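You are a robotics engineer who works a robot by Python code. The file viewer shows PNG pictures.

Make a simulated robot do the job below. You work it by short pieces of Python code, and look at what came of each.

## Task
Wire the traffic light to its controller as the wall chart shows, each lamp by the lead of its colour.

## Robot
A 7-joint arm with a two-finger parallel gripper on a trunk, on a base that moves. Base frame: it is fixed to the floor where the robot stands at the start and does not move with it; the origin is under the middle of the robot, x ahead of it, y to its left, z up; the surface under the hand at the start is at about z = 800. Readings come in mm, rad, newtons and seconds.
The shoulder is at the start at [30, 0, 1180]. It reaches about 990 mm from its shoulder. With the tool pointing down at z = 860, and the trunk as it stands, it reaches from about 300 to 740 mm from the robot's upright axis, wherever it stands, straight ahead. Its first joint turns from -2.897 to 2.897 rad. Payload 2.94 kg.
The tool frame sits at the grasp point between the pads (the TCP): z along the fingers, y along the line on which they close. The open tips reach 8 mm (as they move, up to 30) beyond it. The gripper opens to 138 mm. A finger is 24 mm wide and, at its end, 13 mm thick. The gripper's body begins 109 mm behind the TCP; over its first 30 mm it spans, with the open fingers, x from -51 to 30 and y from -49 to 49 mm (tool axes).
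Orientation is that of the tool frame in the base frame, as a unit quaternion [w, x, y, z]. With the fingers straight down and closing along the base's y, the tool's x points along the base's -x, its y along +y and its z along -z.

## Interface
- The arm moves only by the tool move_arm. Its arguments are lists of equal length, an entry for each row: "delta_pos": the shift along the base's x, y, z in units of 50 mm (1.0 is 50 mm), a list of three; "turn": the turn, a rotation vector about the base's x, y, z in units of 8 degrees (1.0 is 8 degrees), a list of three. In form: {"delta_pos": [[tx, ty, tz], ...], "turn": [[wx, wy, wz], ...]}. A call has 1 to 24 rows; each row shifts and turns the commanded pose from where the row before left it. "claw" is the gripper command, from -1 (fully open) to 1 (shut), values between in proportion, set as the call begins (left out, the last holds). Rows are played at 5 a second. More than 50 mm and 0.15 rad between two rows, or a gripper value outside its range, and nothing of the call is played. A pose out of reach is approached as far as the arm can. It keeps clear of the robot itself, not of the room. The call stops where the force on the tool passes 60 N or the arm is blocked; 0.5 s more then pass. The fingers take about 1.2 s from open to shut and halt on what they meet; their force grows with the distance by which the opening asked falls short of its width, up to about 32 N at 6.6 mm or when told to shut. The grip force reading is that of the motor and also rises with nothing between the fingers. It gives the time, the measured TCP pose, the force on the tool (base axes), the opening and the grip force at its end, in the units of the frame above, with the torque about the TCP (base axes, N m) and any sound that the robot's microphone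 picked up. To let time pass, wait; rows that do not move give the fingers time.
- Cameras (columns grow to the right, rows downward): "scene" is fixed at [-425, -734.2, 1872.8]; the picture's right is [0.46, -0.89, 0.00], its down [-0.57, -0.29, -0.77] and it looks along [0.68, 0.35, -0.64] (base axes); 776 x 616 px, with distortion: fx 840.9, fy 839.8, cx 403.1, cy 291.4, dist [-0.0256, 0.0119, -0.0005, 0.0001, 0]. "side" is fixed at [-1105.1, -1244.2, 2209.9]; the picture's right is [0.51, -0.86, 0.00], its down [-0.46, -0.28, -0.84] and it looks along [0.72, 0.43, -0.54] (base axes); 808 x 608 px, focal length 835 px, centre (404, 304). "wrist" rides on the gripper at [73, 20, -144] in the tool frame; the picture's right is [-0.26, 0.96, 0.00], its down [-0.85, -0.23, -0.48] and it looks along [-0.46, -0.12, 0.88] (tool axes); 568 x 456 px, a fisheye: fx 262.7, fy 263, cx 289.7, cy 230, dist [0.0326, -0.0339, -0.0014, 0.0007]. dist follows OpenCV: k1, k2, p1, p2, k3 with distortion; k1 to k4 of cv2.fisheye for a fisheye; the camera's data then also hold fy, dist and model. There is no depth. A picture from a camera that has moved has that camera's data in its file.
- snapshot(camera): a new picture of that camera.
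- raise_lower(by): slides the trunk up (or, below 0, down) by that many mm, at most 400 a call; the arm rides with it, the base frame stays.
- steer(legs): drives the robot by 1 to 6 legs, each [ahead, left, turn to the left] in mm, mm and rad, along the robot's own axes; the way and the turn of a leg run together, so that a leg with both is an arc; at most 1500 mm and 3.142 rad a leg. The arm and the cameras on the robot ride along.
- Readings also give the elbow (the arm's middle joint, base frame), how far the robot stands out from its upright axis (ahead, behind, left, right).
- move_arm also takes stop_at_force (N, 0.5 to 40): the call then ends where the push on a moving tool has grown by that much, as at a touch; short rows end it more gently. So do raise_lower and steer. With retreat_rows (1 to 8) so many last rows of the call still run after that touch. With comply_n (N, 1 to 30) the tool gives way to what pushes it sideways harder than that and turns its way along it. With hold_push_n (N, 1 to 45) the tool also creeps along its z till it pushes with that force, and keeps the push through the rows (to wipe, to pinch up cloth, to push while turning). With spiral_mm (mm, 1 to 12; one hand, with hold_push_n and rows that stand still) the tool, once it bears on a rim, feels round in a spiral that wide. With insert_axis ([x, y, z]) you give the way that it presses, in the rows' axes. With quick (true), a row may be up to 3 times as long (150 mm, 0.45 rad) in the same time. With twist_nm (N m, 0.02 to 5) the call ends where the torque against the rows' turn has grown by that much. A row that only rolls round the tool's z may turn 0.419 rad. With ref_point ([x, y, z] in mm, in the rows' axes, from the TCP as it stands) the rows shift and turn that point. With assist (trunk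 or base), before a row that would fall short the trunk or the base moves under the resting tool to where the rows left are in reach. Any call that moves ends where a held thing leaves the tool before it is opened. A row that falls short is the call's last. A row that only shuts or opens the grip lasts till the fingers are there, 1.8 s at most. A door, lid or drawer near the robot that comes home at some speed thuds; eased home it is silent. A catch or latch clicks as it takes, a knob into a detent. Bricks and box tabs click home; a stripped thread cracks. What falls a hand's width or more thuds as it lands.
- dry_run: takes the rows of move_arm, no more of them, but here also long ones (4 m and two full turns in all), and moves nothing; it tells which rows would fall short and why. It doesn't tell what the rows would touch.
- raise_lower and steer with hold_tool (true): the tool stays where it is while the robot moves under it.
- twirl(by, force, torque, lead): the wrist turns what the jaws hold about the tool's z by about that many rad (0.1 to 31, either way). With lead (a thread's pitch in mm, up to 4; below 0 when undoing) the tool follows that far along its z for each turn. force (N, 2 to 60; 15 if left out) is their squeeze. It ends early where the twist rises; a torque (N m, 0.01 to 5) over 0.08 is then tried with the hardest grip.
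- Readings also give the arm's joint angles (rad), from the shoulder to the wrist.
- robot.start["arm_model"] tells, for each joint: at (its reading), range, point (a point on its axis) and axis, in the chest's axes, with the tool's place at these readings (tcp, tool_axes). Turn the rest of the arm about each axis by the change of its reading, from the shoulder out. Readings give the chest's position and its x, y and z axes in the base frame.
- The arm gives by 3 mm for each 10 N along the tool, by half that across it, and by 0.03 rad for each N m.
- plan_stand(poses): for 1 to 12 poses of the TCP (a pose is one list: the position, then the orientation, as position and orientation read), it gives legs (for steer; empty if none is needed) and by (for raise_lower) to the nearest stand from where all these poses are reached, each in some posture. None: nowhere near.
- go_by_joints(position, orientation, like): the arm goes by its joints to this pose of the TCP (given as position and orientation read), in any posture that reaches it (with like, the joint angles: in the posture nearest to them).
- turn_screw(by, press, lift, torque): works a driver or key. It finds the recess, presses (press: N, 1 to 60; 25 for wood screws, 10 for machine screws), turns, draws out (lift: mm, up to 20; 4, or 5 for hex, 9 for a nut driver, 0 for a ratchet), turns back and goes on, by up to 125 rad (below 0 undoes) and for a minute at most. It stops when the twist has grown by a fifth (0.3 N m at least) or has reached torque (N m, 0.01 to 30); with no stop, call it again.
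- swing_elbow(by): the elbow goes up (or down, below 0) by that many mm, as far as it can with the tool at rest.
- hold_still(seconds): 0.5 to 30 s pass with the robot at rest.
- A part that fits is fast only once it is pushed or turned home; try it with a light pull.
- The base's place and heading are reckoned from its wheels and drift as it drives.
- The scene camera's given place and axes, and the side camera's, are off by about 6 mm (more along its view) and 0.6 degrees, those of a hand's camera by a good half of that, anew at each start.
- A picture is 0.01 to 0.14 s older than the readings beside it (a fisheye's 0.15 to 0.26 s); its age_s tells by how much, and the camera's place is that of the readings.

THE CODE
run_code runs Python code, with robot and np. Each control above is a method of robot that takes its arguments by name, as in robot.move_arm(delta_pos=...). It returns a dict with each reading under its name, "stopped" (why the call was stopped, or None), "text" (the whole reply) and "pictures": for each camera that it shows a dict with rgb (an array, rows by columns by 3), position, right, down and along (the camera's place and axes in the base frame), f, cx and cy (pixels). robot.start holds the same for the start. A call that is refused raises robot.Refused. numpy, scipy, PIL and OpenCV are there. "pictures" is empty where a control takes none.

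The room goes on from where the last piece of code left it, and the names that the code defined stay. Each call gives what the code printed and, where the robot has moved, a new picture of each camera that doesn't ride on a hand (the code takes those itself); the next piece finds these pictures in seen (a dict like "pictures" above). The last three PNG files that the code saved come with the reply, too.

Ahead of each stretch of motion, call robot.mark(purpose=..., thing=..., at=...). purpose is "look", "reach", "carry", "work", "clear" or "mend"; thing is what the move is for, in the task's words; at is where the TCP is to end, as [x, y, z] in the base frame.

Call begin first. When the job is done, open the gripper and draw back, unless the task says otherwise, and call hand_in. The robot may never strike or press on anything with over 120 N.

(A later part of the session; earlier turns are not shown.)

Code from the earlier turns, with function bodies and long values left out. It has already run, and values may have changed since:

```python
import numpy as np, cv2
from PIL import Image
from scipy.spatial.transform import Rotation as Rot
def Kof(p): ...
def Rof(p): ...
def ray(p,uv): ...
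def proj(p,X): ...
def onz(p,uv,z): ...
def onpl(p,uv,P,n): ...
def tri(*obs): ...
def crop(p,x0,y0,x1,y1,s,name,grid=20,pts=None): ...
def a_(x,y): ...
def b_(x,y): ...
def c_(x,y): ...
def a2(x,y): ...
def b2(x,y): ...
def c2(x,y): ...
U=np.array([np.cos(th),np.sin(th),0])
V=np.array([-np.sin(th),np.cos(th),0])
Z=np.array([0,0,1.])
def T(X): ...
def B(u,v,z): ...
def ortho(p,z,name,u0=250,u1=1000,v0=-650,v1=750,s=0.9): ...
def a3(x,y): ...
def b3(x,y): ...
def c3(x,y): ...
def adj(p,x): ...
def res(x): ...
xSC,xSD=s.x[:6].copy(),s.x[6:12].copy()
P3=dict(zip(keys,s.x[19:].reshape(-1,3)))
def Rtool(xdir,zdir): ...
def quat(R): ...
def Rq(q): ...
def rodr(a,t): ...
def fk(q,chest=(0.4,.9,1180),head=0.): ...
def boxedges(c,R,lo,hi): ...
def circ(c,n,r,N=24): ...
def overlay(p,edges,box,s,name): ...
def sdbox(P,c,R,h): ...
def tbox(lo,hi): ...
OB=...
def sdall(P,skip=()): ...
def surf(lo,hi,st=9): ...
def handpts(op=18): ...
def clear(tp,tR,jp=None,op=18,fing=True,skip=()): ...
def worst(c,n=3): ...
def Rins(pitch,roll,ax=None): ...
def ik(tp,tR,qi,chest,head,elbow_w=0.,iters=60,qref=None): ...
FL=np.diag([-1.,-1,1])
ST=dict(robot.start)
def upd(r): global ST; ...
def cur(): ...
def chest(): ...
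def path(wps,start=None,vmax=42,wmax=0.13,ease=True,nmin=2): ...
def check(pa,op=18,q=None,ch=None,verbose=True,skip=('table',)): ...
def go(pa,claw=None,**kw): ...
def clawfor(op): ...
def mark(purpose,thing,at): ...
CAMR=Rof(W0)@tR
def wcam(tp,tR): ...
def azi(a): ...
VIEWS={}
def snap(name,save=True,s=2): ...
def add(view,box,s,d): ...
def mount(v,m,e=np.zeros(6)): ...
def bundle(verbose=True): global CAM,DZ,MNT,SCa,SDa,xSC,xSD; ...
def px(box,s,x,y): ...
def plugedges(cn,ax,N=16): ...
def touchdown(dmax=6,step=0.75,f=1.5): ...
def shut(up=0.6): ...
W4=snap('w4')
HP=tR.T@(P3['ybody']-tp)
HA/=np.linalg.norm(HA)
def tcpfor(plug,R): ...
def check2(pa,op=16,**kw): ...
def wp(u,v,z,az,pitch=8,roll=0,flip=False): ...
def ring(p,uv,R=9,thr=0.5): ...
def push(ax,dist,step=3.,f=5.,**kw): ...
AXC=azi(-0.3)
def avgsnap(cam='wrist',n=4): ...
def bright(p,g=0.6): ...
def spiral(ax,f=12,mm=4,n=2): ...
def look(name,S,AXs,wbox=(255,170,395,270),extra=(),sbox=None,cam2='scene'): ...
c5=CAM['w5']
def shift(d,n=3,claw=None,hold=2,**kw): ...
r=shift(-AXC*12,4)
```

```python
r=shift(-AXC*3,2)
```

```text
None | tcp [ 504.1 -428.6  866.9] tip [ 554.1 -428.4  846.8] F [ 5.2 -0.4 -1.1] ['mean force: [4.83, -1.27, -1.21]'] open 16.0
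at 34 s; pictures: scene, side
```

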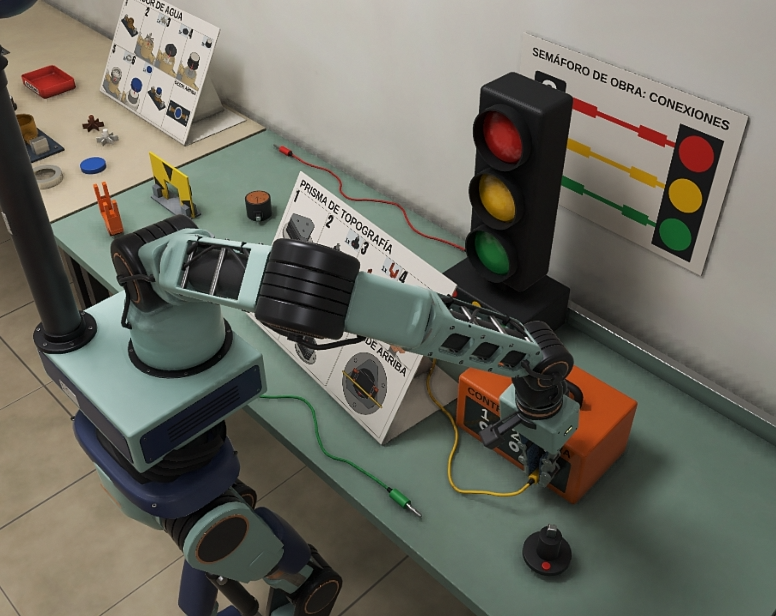

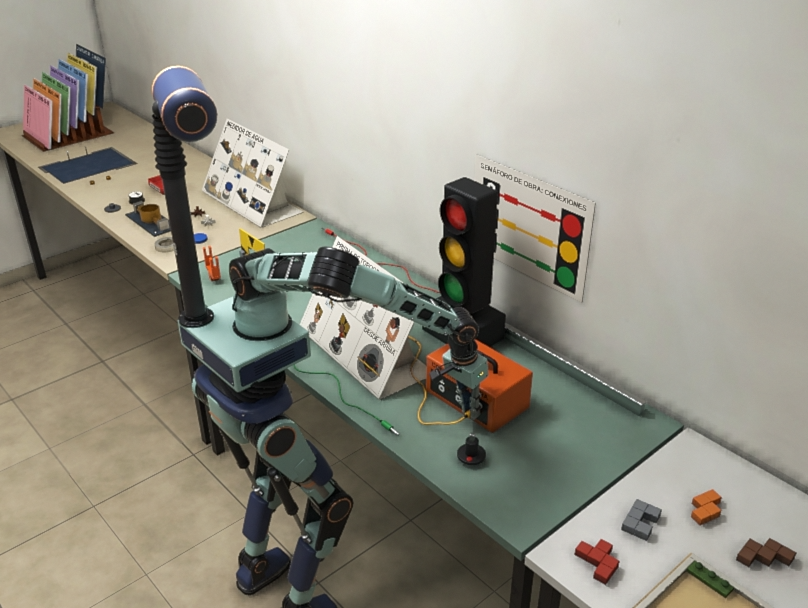

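```python
EW=0.0
def track(pa,q,op=16,plug=True,verbose=True,ew=None):
    c0,h=chest();m=1e9;ew=EW if ew is None else ew
    for i,(p_,R_) in enumerate(zip(pa['P'],pa['R'])):
        q,jp,e=ik(p_,R_,q,c0,h,ew if i else 0,10)
        cl=clear(p_,R_,jp,op,skip=('table',))
        if plug:
            for k,d in sdall(np.array([p_+R_@(HP+HA*s) for s in (-24,-12,0,12,25,35,43)]),('table',)).items(): cl['plug-'+k]=float((d-np.array([5,8,8,8,3,3,3])).min())
        if i>0:m=min(m,min(cl.values()))
        if verbose is True or (verbose and i==len(pa['P'])-1): print(i,T(p_).round(),worst(cl,3),'q',np.array2string(q,precision=2),'' if e<1 else 'IKERR %.0f'%e)
    return q,m
def dry(pa):
    n=len(pa['dp']);P,R=pa['P'],pa['R'];idx=np.unique(np.linspace(0,n,min(n,24)+1).round().astype(int))
    print(robot.dry_run(delta_pos=(np.diff(P[idx],axis=0)/50).tolist(),turn=[(Rot.from_matrix(R[b]@R[a].T).as_rotvec()/np.radians(8)).tolist() for a,b in zip(idx[:-1],idx[1:])])['text'])
OB['knob']=tbox((410,-528,800),(450,-488,870))
tp,tR=cur()
def Rp(az,pitch=8,roll=0,flip=False): return Rins(pitch,roll,azi(az))@(FL if flip else np.eye(3))
pa=path([(tp-tR[:,2]*60-U*3,tR),(B(505,-390,1040),Rp(-18,6)),(B(590,-230,1135),Rp(-58,2)),(B(690,-20,1110),Rp(-105,-4))])
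q,m=track(pa,np.array(ST['joint angles']),36,False);dry(pa)
pb=path([(B(720,45,835),Rp(60,8,0,True))],start=(pa['P'][-1],pa['R'][-1]));q2,m2=track(pb,q,36,False,1)
RL=Rp(-2,8,-30,True)
pc=path([(B(690,20,960),Rp(70,4,0,True)),(B(640,-120,1000),Rp(70,4,0,True)),(B(630,-230,1000),Rp(30,4,-10,True)),(B(640,-150,860),RL),(B(698,-146,860),RL)],start=(pb['P'][-1],pb['R'][-1]));q3,m3=track(pc,q2,16,False)
```

```text
0 [ 504. -429.  867.] [('fing-ctl', 8), ('fing-knob', 40), ('body-ctl', 68)] q [ 1.69  1.08  0.92  1.73 -0.98  0.75 -0.4 ] 
1 [ 497. -429.  889.] [('fing-ctl', 15), ('fing-knob', 39), ('fing-handle', 86)] q [ 1.72  1.04  0.95  1.75 -0.95  0.78 -0.42] 
2 [ 490. -429.  928.] [('fing-ctl', 22), ('fing-knob', 51), ('fing-handle', 91)] q [ 1.77  0.98  1.01  1.76 -0.89  0.84 -0.45] 
3 [ 492. -422.  969.] [('fing-ctl', 34), ('fing-knob', 83), ('fing-handle', 85)] q [ 1.77  0.88  1.05  1.77 -0.82  0.89 -0.35] 
4 [ 498. -407. 1010.] [('fing-ctl', 70), ('fing-handle', 82), ('fing-knob', 125)] q [ 1.76  0.79  1.08  1.78 -0.75  0.95 -0.24] 
5 [ 505. -389. 1041.] [('fing-handle', 89), ('fing-ctl', 100), ('fing-card', 141)] q [ 1.74  0.71  1.1   1.78 -0.69  1.   -0.12] 
6 [ 515. -369. 1065.] [('fing-handle', 99), ('fing-card', 119), ('fing-ctl', 123)] q [ 1.72  0.63  1.11  1.79 -0.63  1.03  0.02] 
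7 [ 529. -342. 1089.] [('fing-card', 93), ('fing-handle', 113), ('fing-ctl', 146)] q [ 1.68  0.56  1.12  1.8  -0.56  1.07  0.16] 
8 [ 546. -312. 1109.] [('fing-card', 71), ('fing-handle', 128), ('body-card', 159)] q [ 1.63  0.49  1.13  1.8  -0.5   1.1   0.32] 
9 [ 564. -280. 1124.] [('fing-card', 54), ('fing-handle', 145), ('body-visor', 145)] q [ 1.55  0.44  1.12  1.79 -0.45  1.13  0.49] 
10 [ 581. -248. 1133.] [('fing-card', 53), ('body-visor', 117), ('fing-visor', 122)] q [ 1.47  0.41  1.1   1.78 -0.42  1.16  0.67] 
11 [ 596. -217. 1135.] [('fing-card', 44), ('body-visor', 93), ('fing-visor', 98)] q [ 1.38  0.39  1.08  1.78 -0.39  1.17  0.85] 
12 [ 611. -187. 1135.] [('fing-card', 45), ('body-visor', 72), ('fing-visor', 80)] q [ 1.29  0.39  1.05  1.78 -0.37  1.18  1.03] 
13 [ 627. -156. 1134.] [('fing-card', 49), ('body-visor', 56), ('fing-visor', 65)] q [ 1.2   0.39  1.03  1.77 -0.35  1.18  1.21] 
14 [ 642. -124. 1132.] [('body-visor', 43), ('fing-visor', 50), ('fing-card', 53)] q [ 1.11  0.4   1.    1.76 -0.34  1.18  1.4 ] 
15 [ 657.  -92. 1128.] [('body-visor', 31), ('fing-visor', 37), ('body-col', 55)] q [ 1.01  0.41  0.98  1.74 -0.33  1.17  1.59] 
16 [ 672.  -60. 1121.] [('body-visor', 19), ('fing-visor', 25), ('body-col', 43)] q [ 0.91  0.43  0.95  1.73 -0.32  1.16  1.78] 
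17 [ 684.  -33. 1114.] [('body-visor', 14), ('fing-visor', 29), ('body-col', 36)] q [ 0.82  0.46  0.92  1.72 -0.33  1.14  1.93] 
18 [ 690.  -20. 1110.] [('body-visor', 18), ('body-col', 35), ('fing-visor', 37)] q [ 0.78  0.47  0.9   1.71 -0.33  1.13  2.  ] 
every row is in reach
9 [720.  45. 835.] [('fing-base', 41), ('fing-cardfoot', 47), ('wrist-visor', 54)] q [ 0.39  0.92  0.52  1.8  -0.61  0.51  2.53] 
0 [720.  45. 835.] [('fing-base', 45), ('wrist-visor', 54), ('fing-cardfoot', 54)] q [ 0.39  0.92  0.52  1.8  -0.61  0.51  2.53] 
1 [716.  44. 863.] [('fing-base', 49), ('body-col', 57), ('fing-cardfoot', 59)] q [ 0.41  0.87  0.56  1.82 -0.59  0.56  2.5 ] 
2 [707.  38. 908.] [('body-card', 49), ('fing-base', 53), ('wrist-visor', 57)] q [ 0.47  0.77  0.63  1.85 -0.56  0.66  2.43] 
3 [697.  28. 944.] [('body-card', 44), ('wrist-visor', 54), ('body-visor', 54)] q [ 0.53  0.7   0.69  1.86 -0.53  0.74  2.35] 
4 [687.  15. 965.] [('body-card', 38), ('body-visor', 48), ('wrist-visor', 53)] q [ 0.59  0.65  0.73  1.89 -0.51  0.78  2.29] 
5 [672. -17. 980.] [('body-visor', 34), ('body-card', 37), ('fing-card', 42)] q [ 0.69  0.6   0.76  1.92 -0.48  0.8   2.2 ] 
6 [655. -61. 992.] [('fing-card', 32), ('body-visor', 35), ('body-card', 41)] q [ 0.82  0.56  0.79  1.95 -0.45  0.81  2.08] 
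7 [ 643. -103.  999.] [('fing-card', 25), ('body-visor', 39), ('cam-visor', 45)] q [ 0.93  0.55  0.8   1.94 -0.43  0.84  1.97] 
8 [ 639. -132. 1000.] [('fing-card', 24), ('cam-visor', 30), ('body-visor', 42)] q [ 0.98  0.56  0.78  1.91 -0.42  0.86  1.95] 
9 [ 636. -159. 1000.] [('cam-visor', 21), ('fing-card', 25), ('body-visor', 43)] q [ 1.    0.59  0.75  1.86 -0.39  0.9   1.98] 
10 [ 633. -184. 1000.] [('cam-visor', 15), ('fing-card', 27), ('cam-col', 38)] q [ 1.02  0.61  0.72  1.81 -0.36  0.94  2.03] 
11 [ 632. -206. 1000.] [('cam-visor', 13), ('fing-card', 30), ('cam-col', 32)] q [ 1.03  0.64  0.68  1.75 -0.33  0.98  2.08] 
12 [ 631. -222. 1000.] [('cam-visor', 25), ('cam-col', 29), ('fing-card', 33)] q [ 1.04  0.66  0.65  1.7  -0.3   1.01  2.14] 
13 [ 630. -230. 1000.] [('cam-col', 35), ('fing-card', 36), ('cam-visor', 40)] q [ 1.03  0.67  0.63  1.67 -0.27  1.03  2.22] 
14 [ 630. -227.  994.] [('fing-card', 37), ('cam-col', 45), ('fing-ctl', 47)] q [ 1.04  0.69  0.62  1.66 -0.22  1.04  2.27] 
15 [ 631. -213.  968.] [('fing-ctl', 29), ('body-card', 30), ('fing-card', 39)] q [ 1.05  0.74  0.61  1.68 -0.17  0.98  2.33] 
16 [ 632. -193.  931.] [('body-card', 18), ('fing-ctl', 24), ('fing-card', 42)] q [ 1.05  0.81  0.59  1.72 -0.12  0.89  2.39] 
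17 [ 634. -173.  894.] [('body-card', 14), ('fing-ctl', 27), ('wrist-card', 29)] q [ 1.05  0.88  0.58  1.76 -0.08  0.79  2.44] 
18 [ 637. -156.  867.] [('body-card', 19), ('body-ctl', 24), ('fing-ctl', 25)] q [ 1.07  0.95  0.58  1.78 -0.03  0.72  2.47] 
19 [ 643. -149.  860.] [('body-ctl', 15), ('body-card', 25), ('fing-ctl', 25)] q [1.08 0.99 0.59 1.77 0.02 0.69 2.5 ] 
20 [ 677. -146.  860.] [('body-ctl', 16), ('fing-ctl', 27), ('fing-base', 28)] q [1.01 1.02 0.59 1.67 0.02 0.73 2.54] 
21 [ 698. -146.  860.] [('fing-base', 7), ('body-ctl', 17), ('body-visor', 24)] q [0.97 1.05 0.58 1.6  0.02 0.76 2.56]
at 34 s; pictures: scene, side
```

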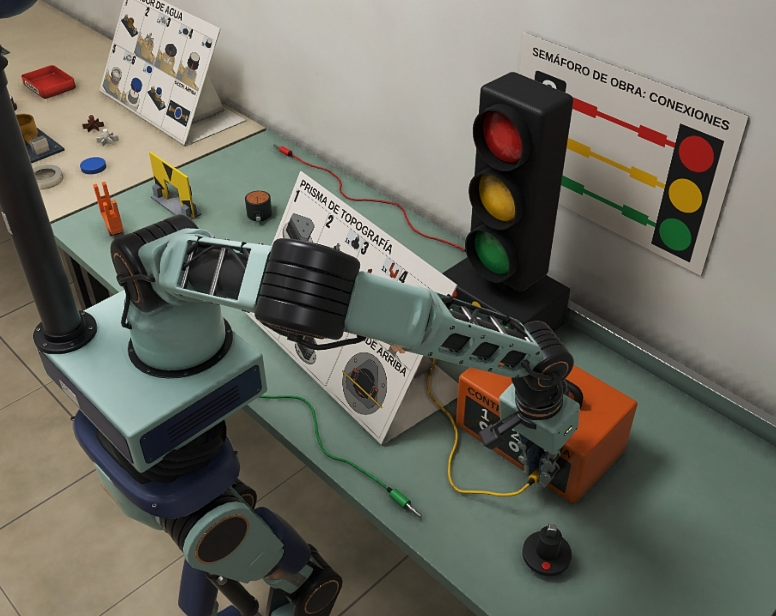

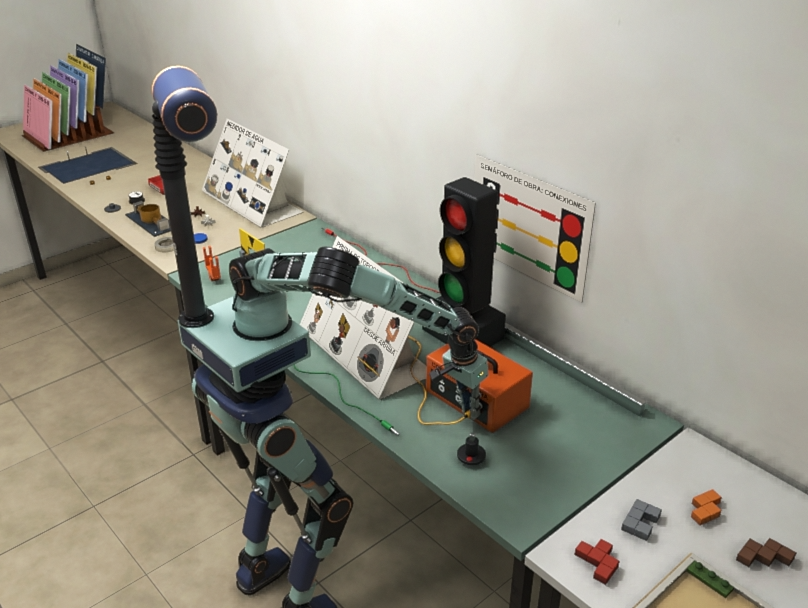

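```python
tp,tR=cur()
mark('clear','yellow lead',tp-tR[:,2]*60)
r=shift(AXC*3,1,claw=clawfor(36),hold=2)
tp,tR=cur()
pa=path([(tp-tR[:,2]*60-U*3,tR),(B(505,-390,1040),Rp(-18,6)),(B(585,-230,1140),Rp(-58,2)),(B(640,-90,1140),Rp(-88,-1)),(B(662,-20,1118),Rp(-102,-4))])
q,m=track(pa,np.array(ST['joint angles']),36,False,verbose=1);print(m,len(pa['dp']))
if m>8 and r['opening']>30:
    mark('reach','yellow lead',pa['P'][-1]);r=go(pa)
    W10=snap('w10')
```

```text
None | tcp [ 502.4 -429.4  865.8] tip [ 552.4 -429.4  845.6] F [ 0.2  0.4 -0.6] ['mean force: [0.38, 0.21, 0.34]'] open 35.5
18 [ 662.  -20. 1118.] [('body-visor', 39), ('fing-card', 49), ('fing-visor', 52)] q [ 0.88  0.39  0.97  1.79 -0.28  1.12  1.92] 
16.67359842412297 18
stopped None | T [ 663.3  -19.  1118.6] err [1.3 1.  0.6] rot [-0.1  0.2 -0. ] F [-0.  -0.3  0. ] open 35.5 0.1 q [0.869, 0.396, 0.963, 1.785, -0.284, 1.124, 1.927] chest [180.3, -26.9, 1180.8]
["joints allow a turn about the tool's z of: [1.222, -5.585]"]
at 38 s; pictures: scene, side, w10.png
```

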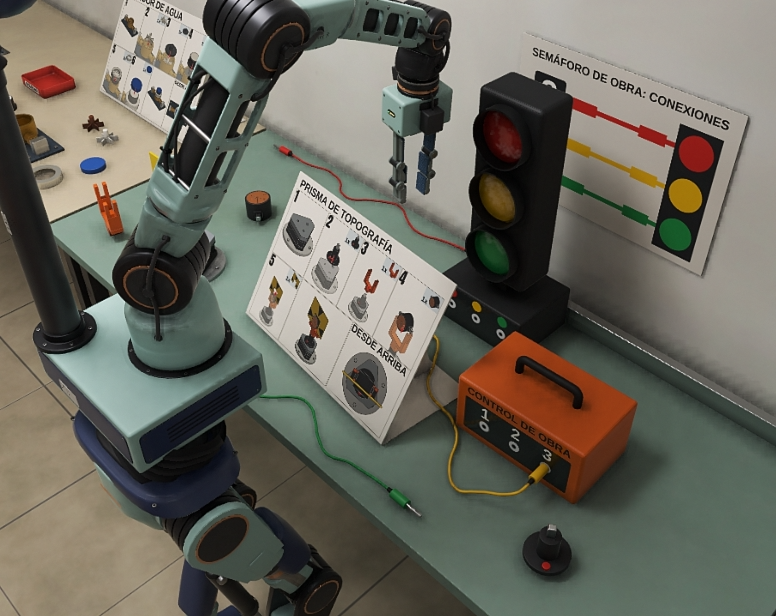

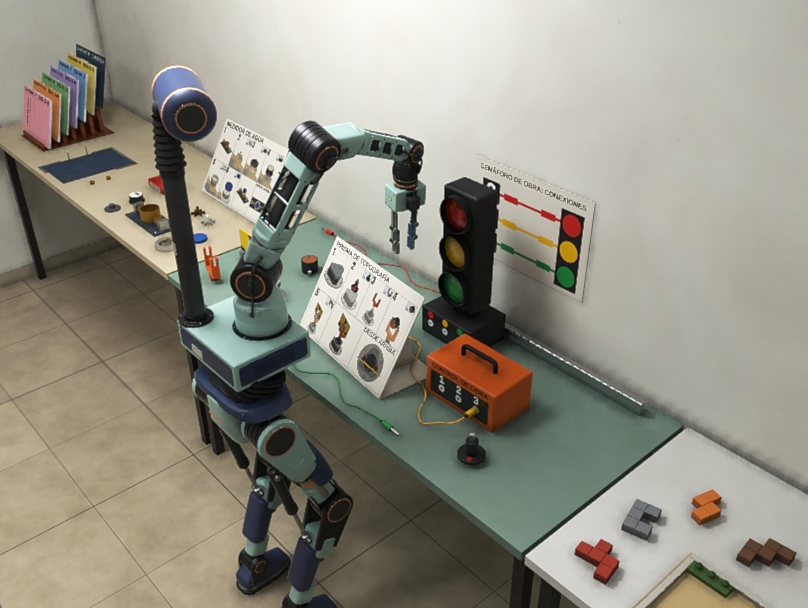

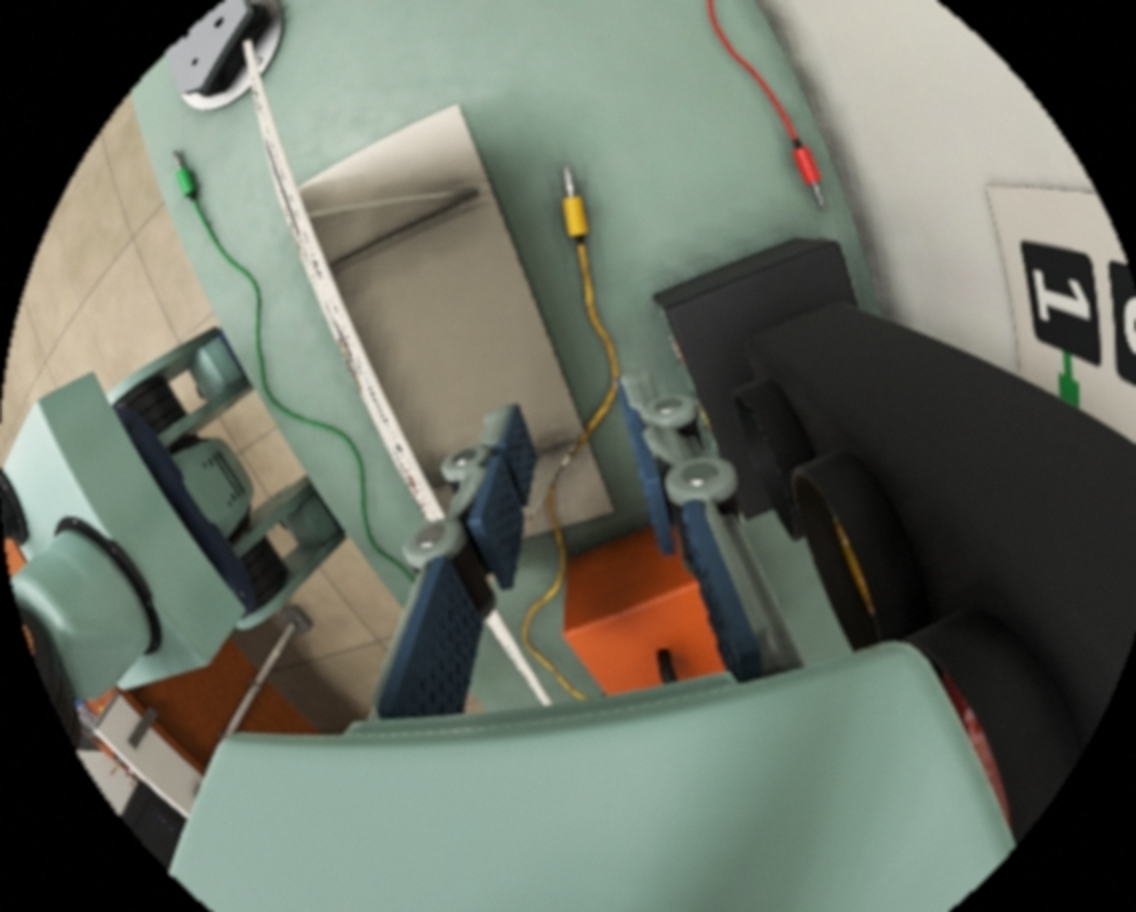

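```python
W10=avgsnap();VIEWS['w10']=W10;c=mount(W10,MNT)
def obedges():
    E=[]
    for k in ('card','cardfoot','base','col','ctl'):
        cc,R,h=OB[k];E+=boxedges(cc,R,-h,h)
    for z in (968,1085,1202): E+=circ(B(736,-135,z),U,53)
    return E
overlay(bright(c,.7),obedges(),(110,10,520,360),3,'b.png')
crop(bright(W10,.7),220,40,440,240,6,'a.png',pts=proj(c,[P3[k] for k in('rbody','base_bot_FL','base_top_FL','sR','dotR')]))
sc=adj(avgsnap('scene'),xSC);crop(bright(sc),490,430,590,510,10,'c.png',pts=proj(sc,[P3['s3'],P3['s3']-AXC*32]))
```

```text
at 38 s; pictures: b.png, a.png, c.png
```

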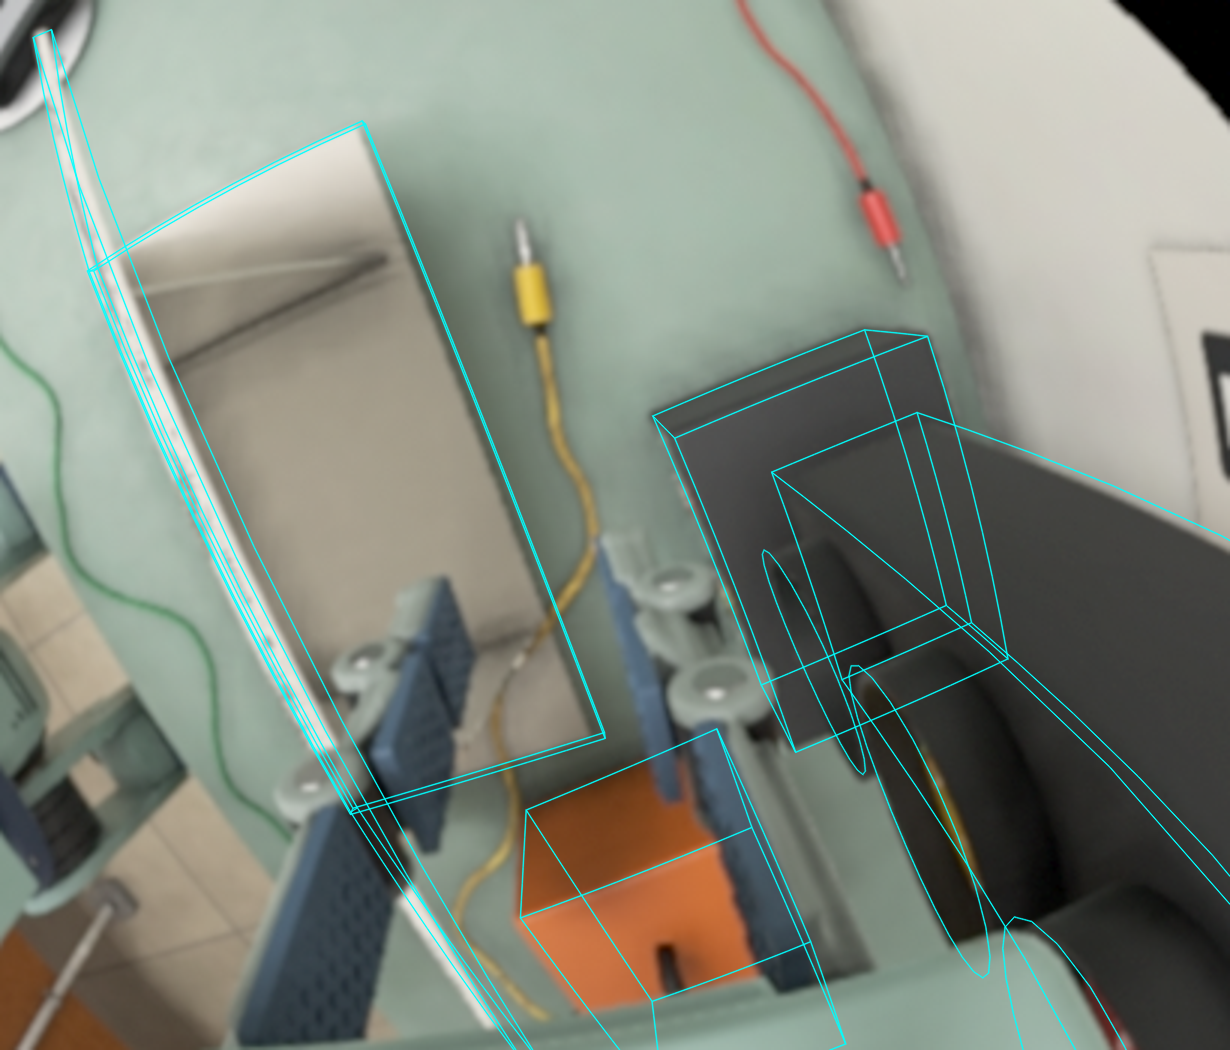

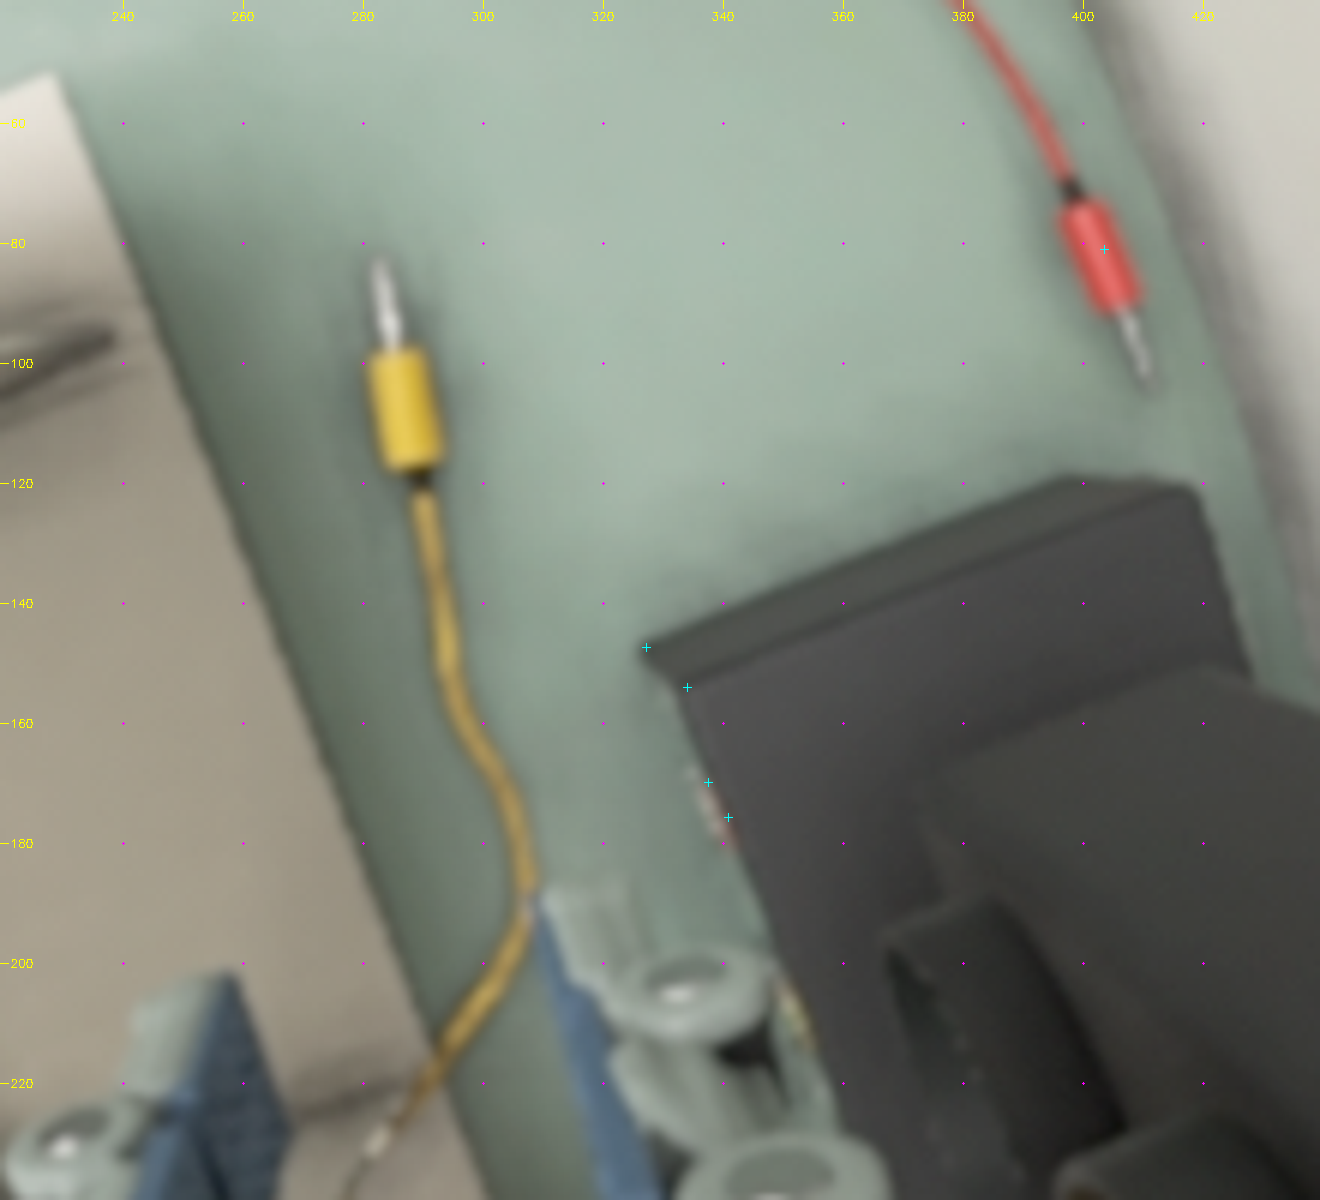

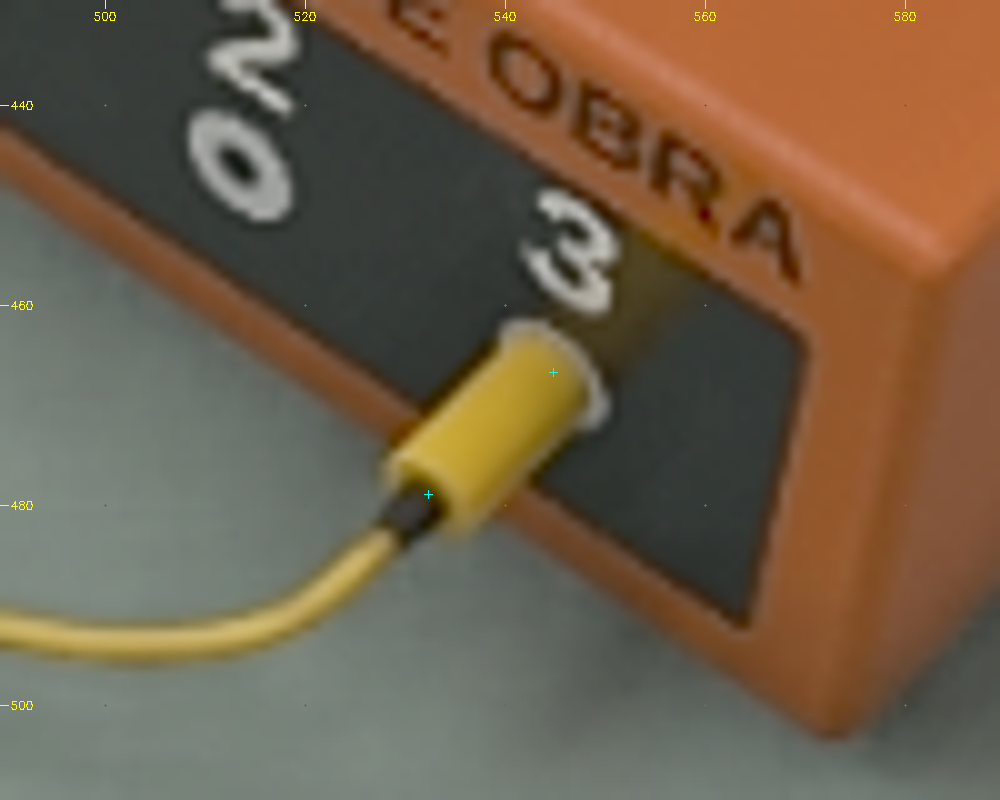

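```python
add('w10',(220,40),6,{'rbody':(1100,257),'base_bot_FL':(637,652)})
bundle(['rbody','sR','sY','sG'])
c=CAM['w10']
def plugfrom(c,rear,tip,z=807.6):
    a=onz(c,rear,z);b=onz(c,tip,z);ax=(b-a)/np.linalg.norm(b-a);print('rear',T(a),'tip',T(b),'len',np.linalg.norm(b-a).round(1),'az',np.degrees(np.arctan2(ax@V,ax@U)).round(1))
    return a,b,ax
a,b,ax=plugfrom(c,px((220,40),6,415,466),px((220,40),6,378,257))
cen=onz(c,px((220,40),6,406,409),807.6);print(T(cen))
azp=np.degrees(np.arctan2(ax@V,ax@U))
RG=Rp(azp,7,0,True);TG=cen-ax*2-RG[:,2]*23.2
pa=path([(B(690,40,1000),Rp(azp+3,6,0,True)),(TG-RG[:,2]*50,RG)])
q,m=track(pa,np.array(ST['joint angles']),36,False);print(m)
pb=path([(TG,RG)],start=(pa['P'][-1],pa['R'][-1]));q2,m2=track(pb,q,30,False)
```

```text
cost 59.98044464535189 mount [ 2.5  2.9 -1.7] [-0.21 -0.07  0.09] dz -0.816796132194489
w0 [ 1.1 -1.4  0.1] [-0.03  0.01 -0.24]
w1 [ 0.2 -0.   0.1] [ 0.04 -0.14 -0.06]
w10 [0.3 0.  0. ] [ 0.   -0.09  0.02]
w2 [-0.2 -0.  -0.1] [-0.    0.14 -0.01]
w3 [-0.   0.4 -0.2] [0.03 0.01 0.01]
w4 [-0.1 -0.2  0.2] [-0.01 -0.01 -0.01]
w5 [-0.1 -0.  -0.1] [-0.01 -0.01  0.01]
w6 [-0.1  0.5 -0.1] [0.01 0.01 0.02]
w8 [ 0.1 -0.4  0.1] [-0.   -0.   -0.01]
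sR [722.8 -71.6 839.6] {'SC': 0.2, 'SD': 0.6, 'w2': 0.3}
sY [ 719.9 -132.4  841.2] {'SC': 0.1, 'SD': 0.2, 'w2': 0.8, 'w1': 0.2, 'w5': 0.6}
rbody [904.4  18.4 807.3] {'w2': 0.2, 'w0': 0.2, 'w3': 0.4, 'w4': 0.5, 'w10': 0.6}
sG [ 716.1 -193.4  843.1] {'w2': 0.6, 'w1': 0.1, 'SC': 0.2, 'w5': 0.3}
rear [690.5  41.8 807.6] tip [709.2 100.4 807.6] len 61.5 az 72.4
[695.8  57.6 807.6]
0 [ 663.  -19. 1119.] [('body-visor', 38), ('fing-card', 50), ('fing-visor', 52)] q [ 0.87  0.4   0.96  1.79 -0.29  1.12  1.93] 
1 [ 669.   -6. 1101.] [('body-visor', 40), ('fing-card', 47), ('body-col', 56)] q [ 0.82  0.43  0.95  1.8  -0.31  1.08  1.98] 
2 [ 679.   15. 1069.] [('fing-card', 43), ('body-visor', 50), ('body-col', 57)] q [ 0.74  0.49  0.91  1.82 -0.36  1.01  2.07] 
3 [ 686.   31. 1036.] [('fing-card', 46), ('body-visor', 59), ('body-col', 63)] q [ 0.67  0.56  0.87  1.83 -0.41  0.93  2.14] 
4 [ 690.   40. 1001.] [('fing-card', 48), ('body-card', 61), ('body-col', 67)] q [ 0.62  0.62  0.82  1.86 -0.46  0.85  2.2 ] 
5 [691.  43. 965.] [('body-card', 40), ('fing-card', 54), ('wrist-visor', 65)] q [ 0.57  0.68  0.77  1.87 -0.51  0.77  2.25] 
6 [692.  46. 927.] [('body-card', 38), ('fing-card', 60), ('fing-gusset', 63)] q [ 0.53  0.74  0.71  1.89 -0.56  0.69  2.3 ] 
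7 [692.  47. 896.] [('body-card', 38), ('fing-gusset', 53), ('wrist-card', 56)] q [ 0.49  0.79  0.66  1.89 -0.6   0.63  2.33] 
8 [692.  47. 880.] [('body-card', 39), ('fing-gusset', 48), ('fing-cardfoot', 48)] q [ 0.47  0.82  0.63  1.89 -0.61  0.6   2.35] 
37.50455792188943
0 [692.  47. 880.] [('body-card', 39), ('fing-cardfoot', 50), ('fing-gusset', 50)] q [ 0.47  0.82  0.63  1.89 -0.61  0.6   2.35] 
1 [693.  49. 864.] [('fing-cardfoot', 36), ('fing-gusset', 45), ('body-card', 47)] q [ 0.45  0.86  0.6   1.88 -0.64  0.57  2.37] 
2 [694.  51. 847.] [('fing-cardfoot', 26), ('fing-gusset', 40), ('wrist-card', 55)] q [ 0.42  0.89  0.58  1.87 -0.66  0.54  2.38] 
3 [694.  53. 831.] [('fing-cardfoot', 23), ('fing-gusset', 35), ('wrist-card', 50)] q [ 0.4   0.92  0.55  1.86 -0.67  0.51  2.4 ]
at 38 s; pictures: none, as the robot has not moved
```

```python
mark('reach','yellow lead',pa['P'][-1]);r=go(pa)
W11=avgsnap();VIEWS['w11']=W11;c=mount(W11,MNT)
overlay(bright(c,.7),plugedges(cen,ax),(220,90,360,230),7,'a.png')
Image.fromarray(W11['rgb']).resize((1136,912),Image.BICUBIC).save('b.png')
```

```text
stopped None | T [692.   46.2 882.2] err [-0.5 -1.   1.9] rot [-0.  -0.5  0.2] F [-0.1  0.3 -0.2] open 35.5 0.1 q [0.471, 0.813, 0.623, 1.892, -0.602, 0.585, 2.339] chest [180.2, -26.7, 1180.7]
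["joints allow a turn about the tool's z of: [1.92, -5.76]"]
at 40 s; pictures: scene, side, a.png, b.png
```

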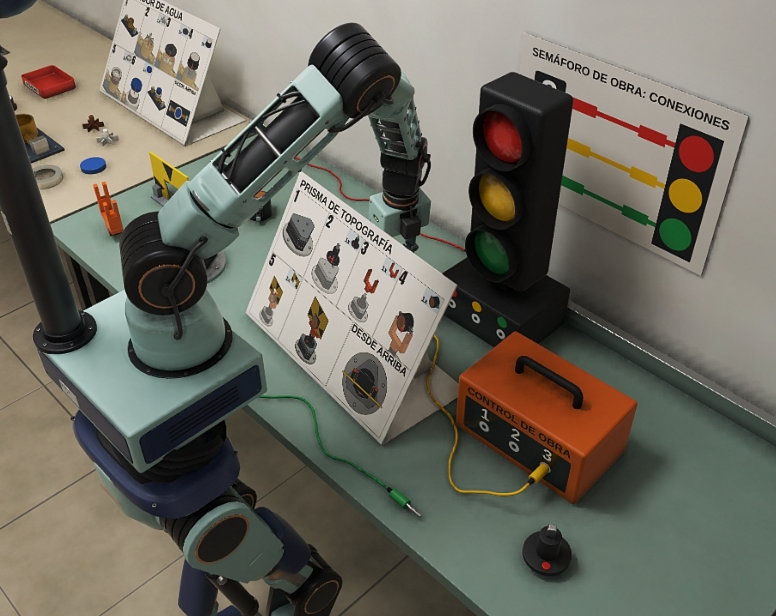

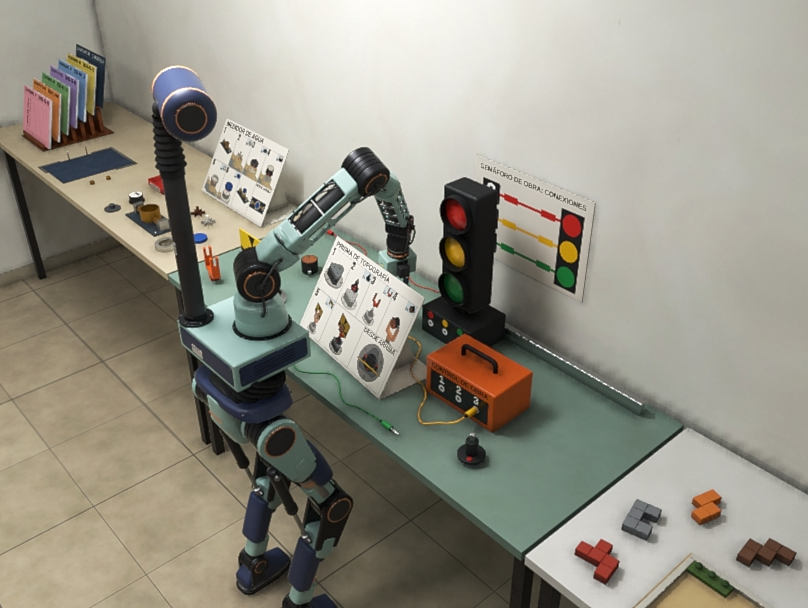

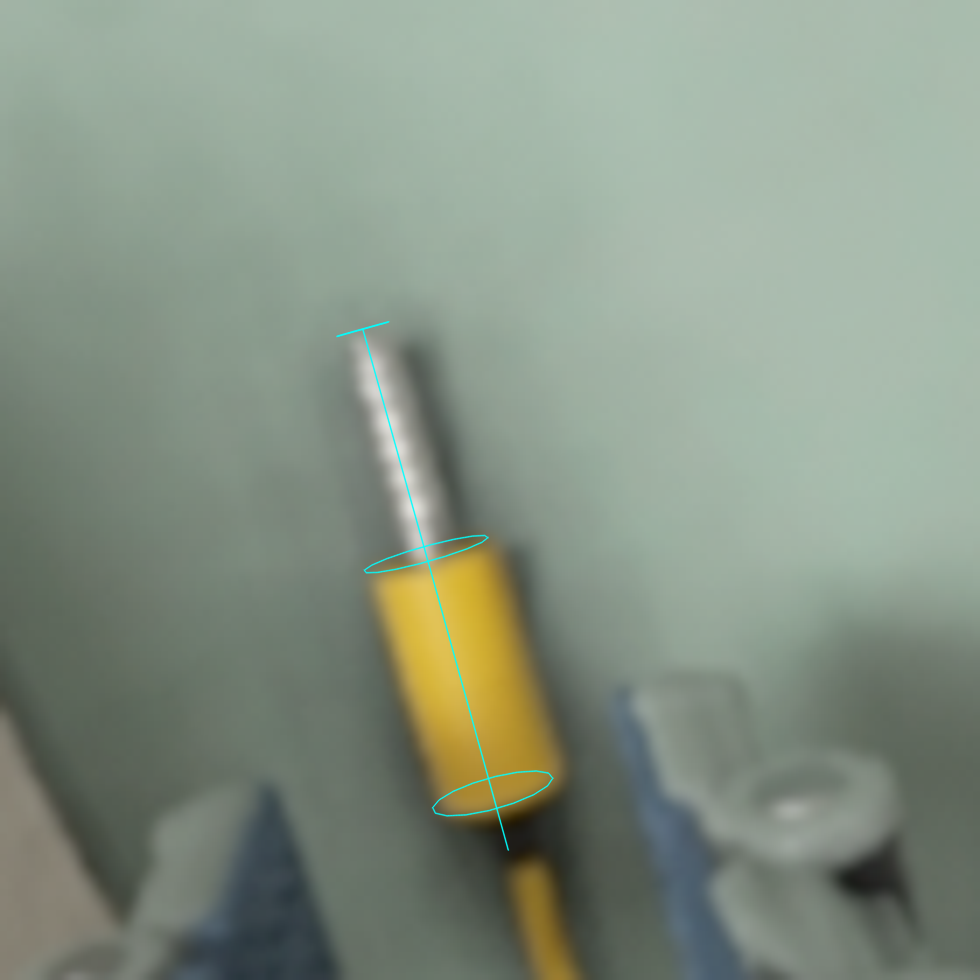

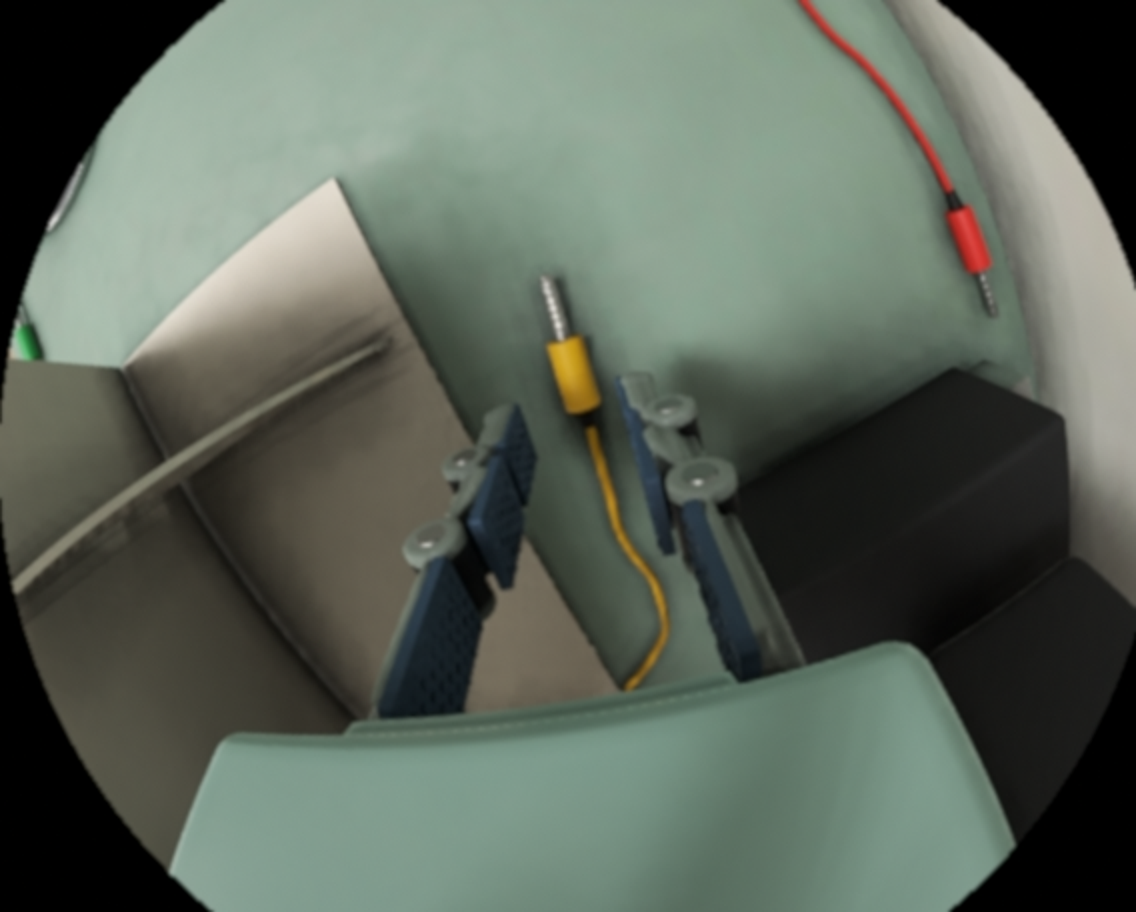

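```python
cen=onz(c,px((220,90),7,468,678),807.6);tip=onz(c,px((220,90),7,371,333),807.6);ax=(tip-cen)/np.linalg.norm(tip-cen)
azp=np.degrees(np.arctan2(ax@V,ax@U));print(T(cen),azp,np.linalg.norm(tip-cen))
RG=Rp(azp,7,0,True);TG=cen-ax*2-RG[:,2]*23.2
mark('reach','yellow lead',TG)
pa=path([(TG+Z*3,RG)],vmax=18);r=go(pa,claw=clawfor(28))
r=touchdown(7,0.7,2.5)
```

```text
[696.5  56.6 807.6] 72.45474740148849 44.90609334868009
stopped None | T [694.6  53.4 832. ] err [-0.4  1.3 -1.6] rot [ 0.4 -0.1  0.1] F [-0.6 -0.4 -0.4] open 27.6 0.0 q [0.415, 0.925, 0.564, 1.852, -0.672, 0.52, 2.388] chest [180.8, -28.2, 1180.2]
["joints allow a turn about the tool's z of: [1.92, -5.76]"]
stopped in row 3: the force on the tool changed by as much as was asked; the commanded pose now lies on the row's line, as far along as the tool got [695.1  52.2 831.1] [ 0.3 -0.  -0.2]
at 43 s; pictures: scene, side
```

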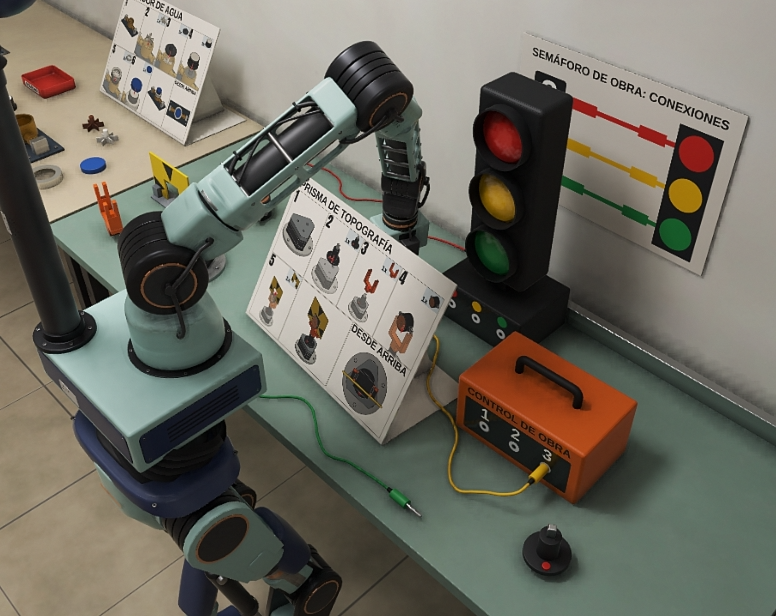

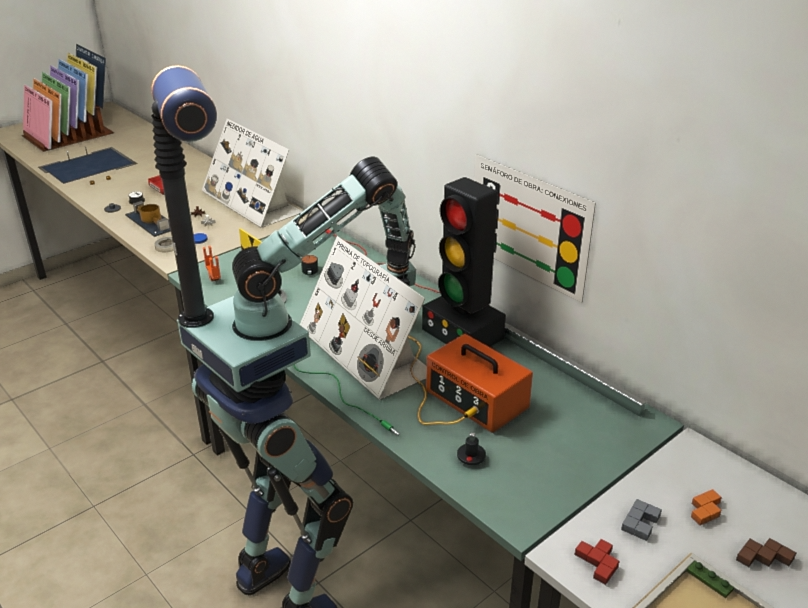

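```python
r=shut(0.3)
def nomview(w):
    # TCP pose implied by the picture's own camera reading
    Rw=Rof(w);tR=Rw.T@CAMR0;tp=np.array(w['position'])-tR@CAMP0;return tp,tR
CAMP0=np.mean([v['tcp'][1].T@(np.array(v['position'])-v['tcp'][0]) for v in VIEWS.values()],0)
CAMR0=Rot.from_matrix([Rof(v)@v['tcp'][1] for v in VIEWS.values()]).mean().as_matrix()
def toolcam(w):
    q=dict(w);q['tcp']=(np.zeros(3),np.eye(3));q['position']=CAMP0;q['right'],q['down'],q['along']=CAMR0;return mount(q,MNT)
W12=avgsnap();VIEWS['w12']=W12;tp,tR=cur()
HP=tR.T@(cen-tp);HP[1]=0;HA=tR.T@ax;HA[1]=0;HA/=np.linalg.norm(HA);print(HP,np.array2string(HA,precision=3))
overlay(bright(toolcam(W12),.6),plugedges(HP,HA),(220,120,360,260),7,'a.png')
overlay(bright(toolcam(W4),.6),plugedges(np.array([-.9,0,22.7]),np.array([-.99,0,.142])),(220,150,360,290),7,'b.png')
```

```text
None [694.7  53.3 829.9] [ 0.2 -0.9 -0.2] 15.9 31.9
[ 0.9  0.  22.6] [0.992 0.    0.125]
at 44 s; pictures: scene, side, a.png, b.png
```

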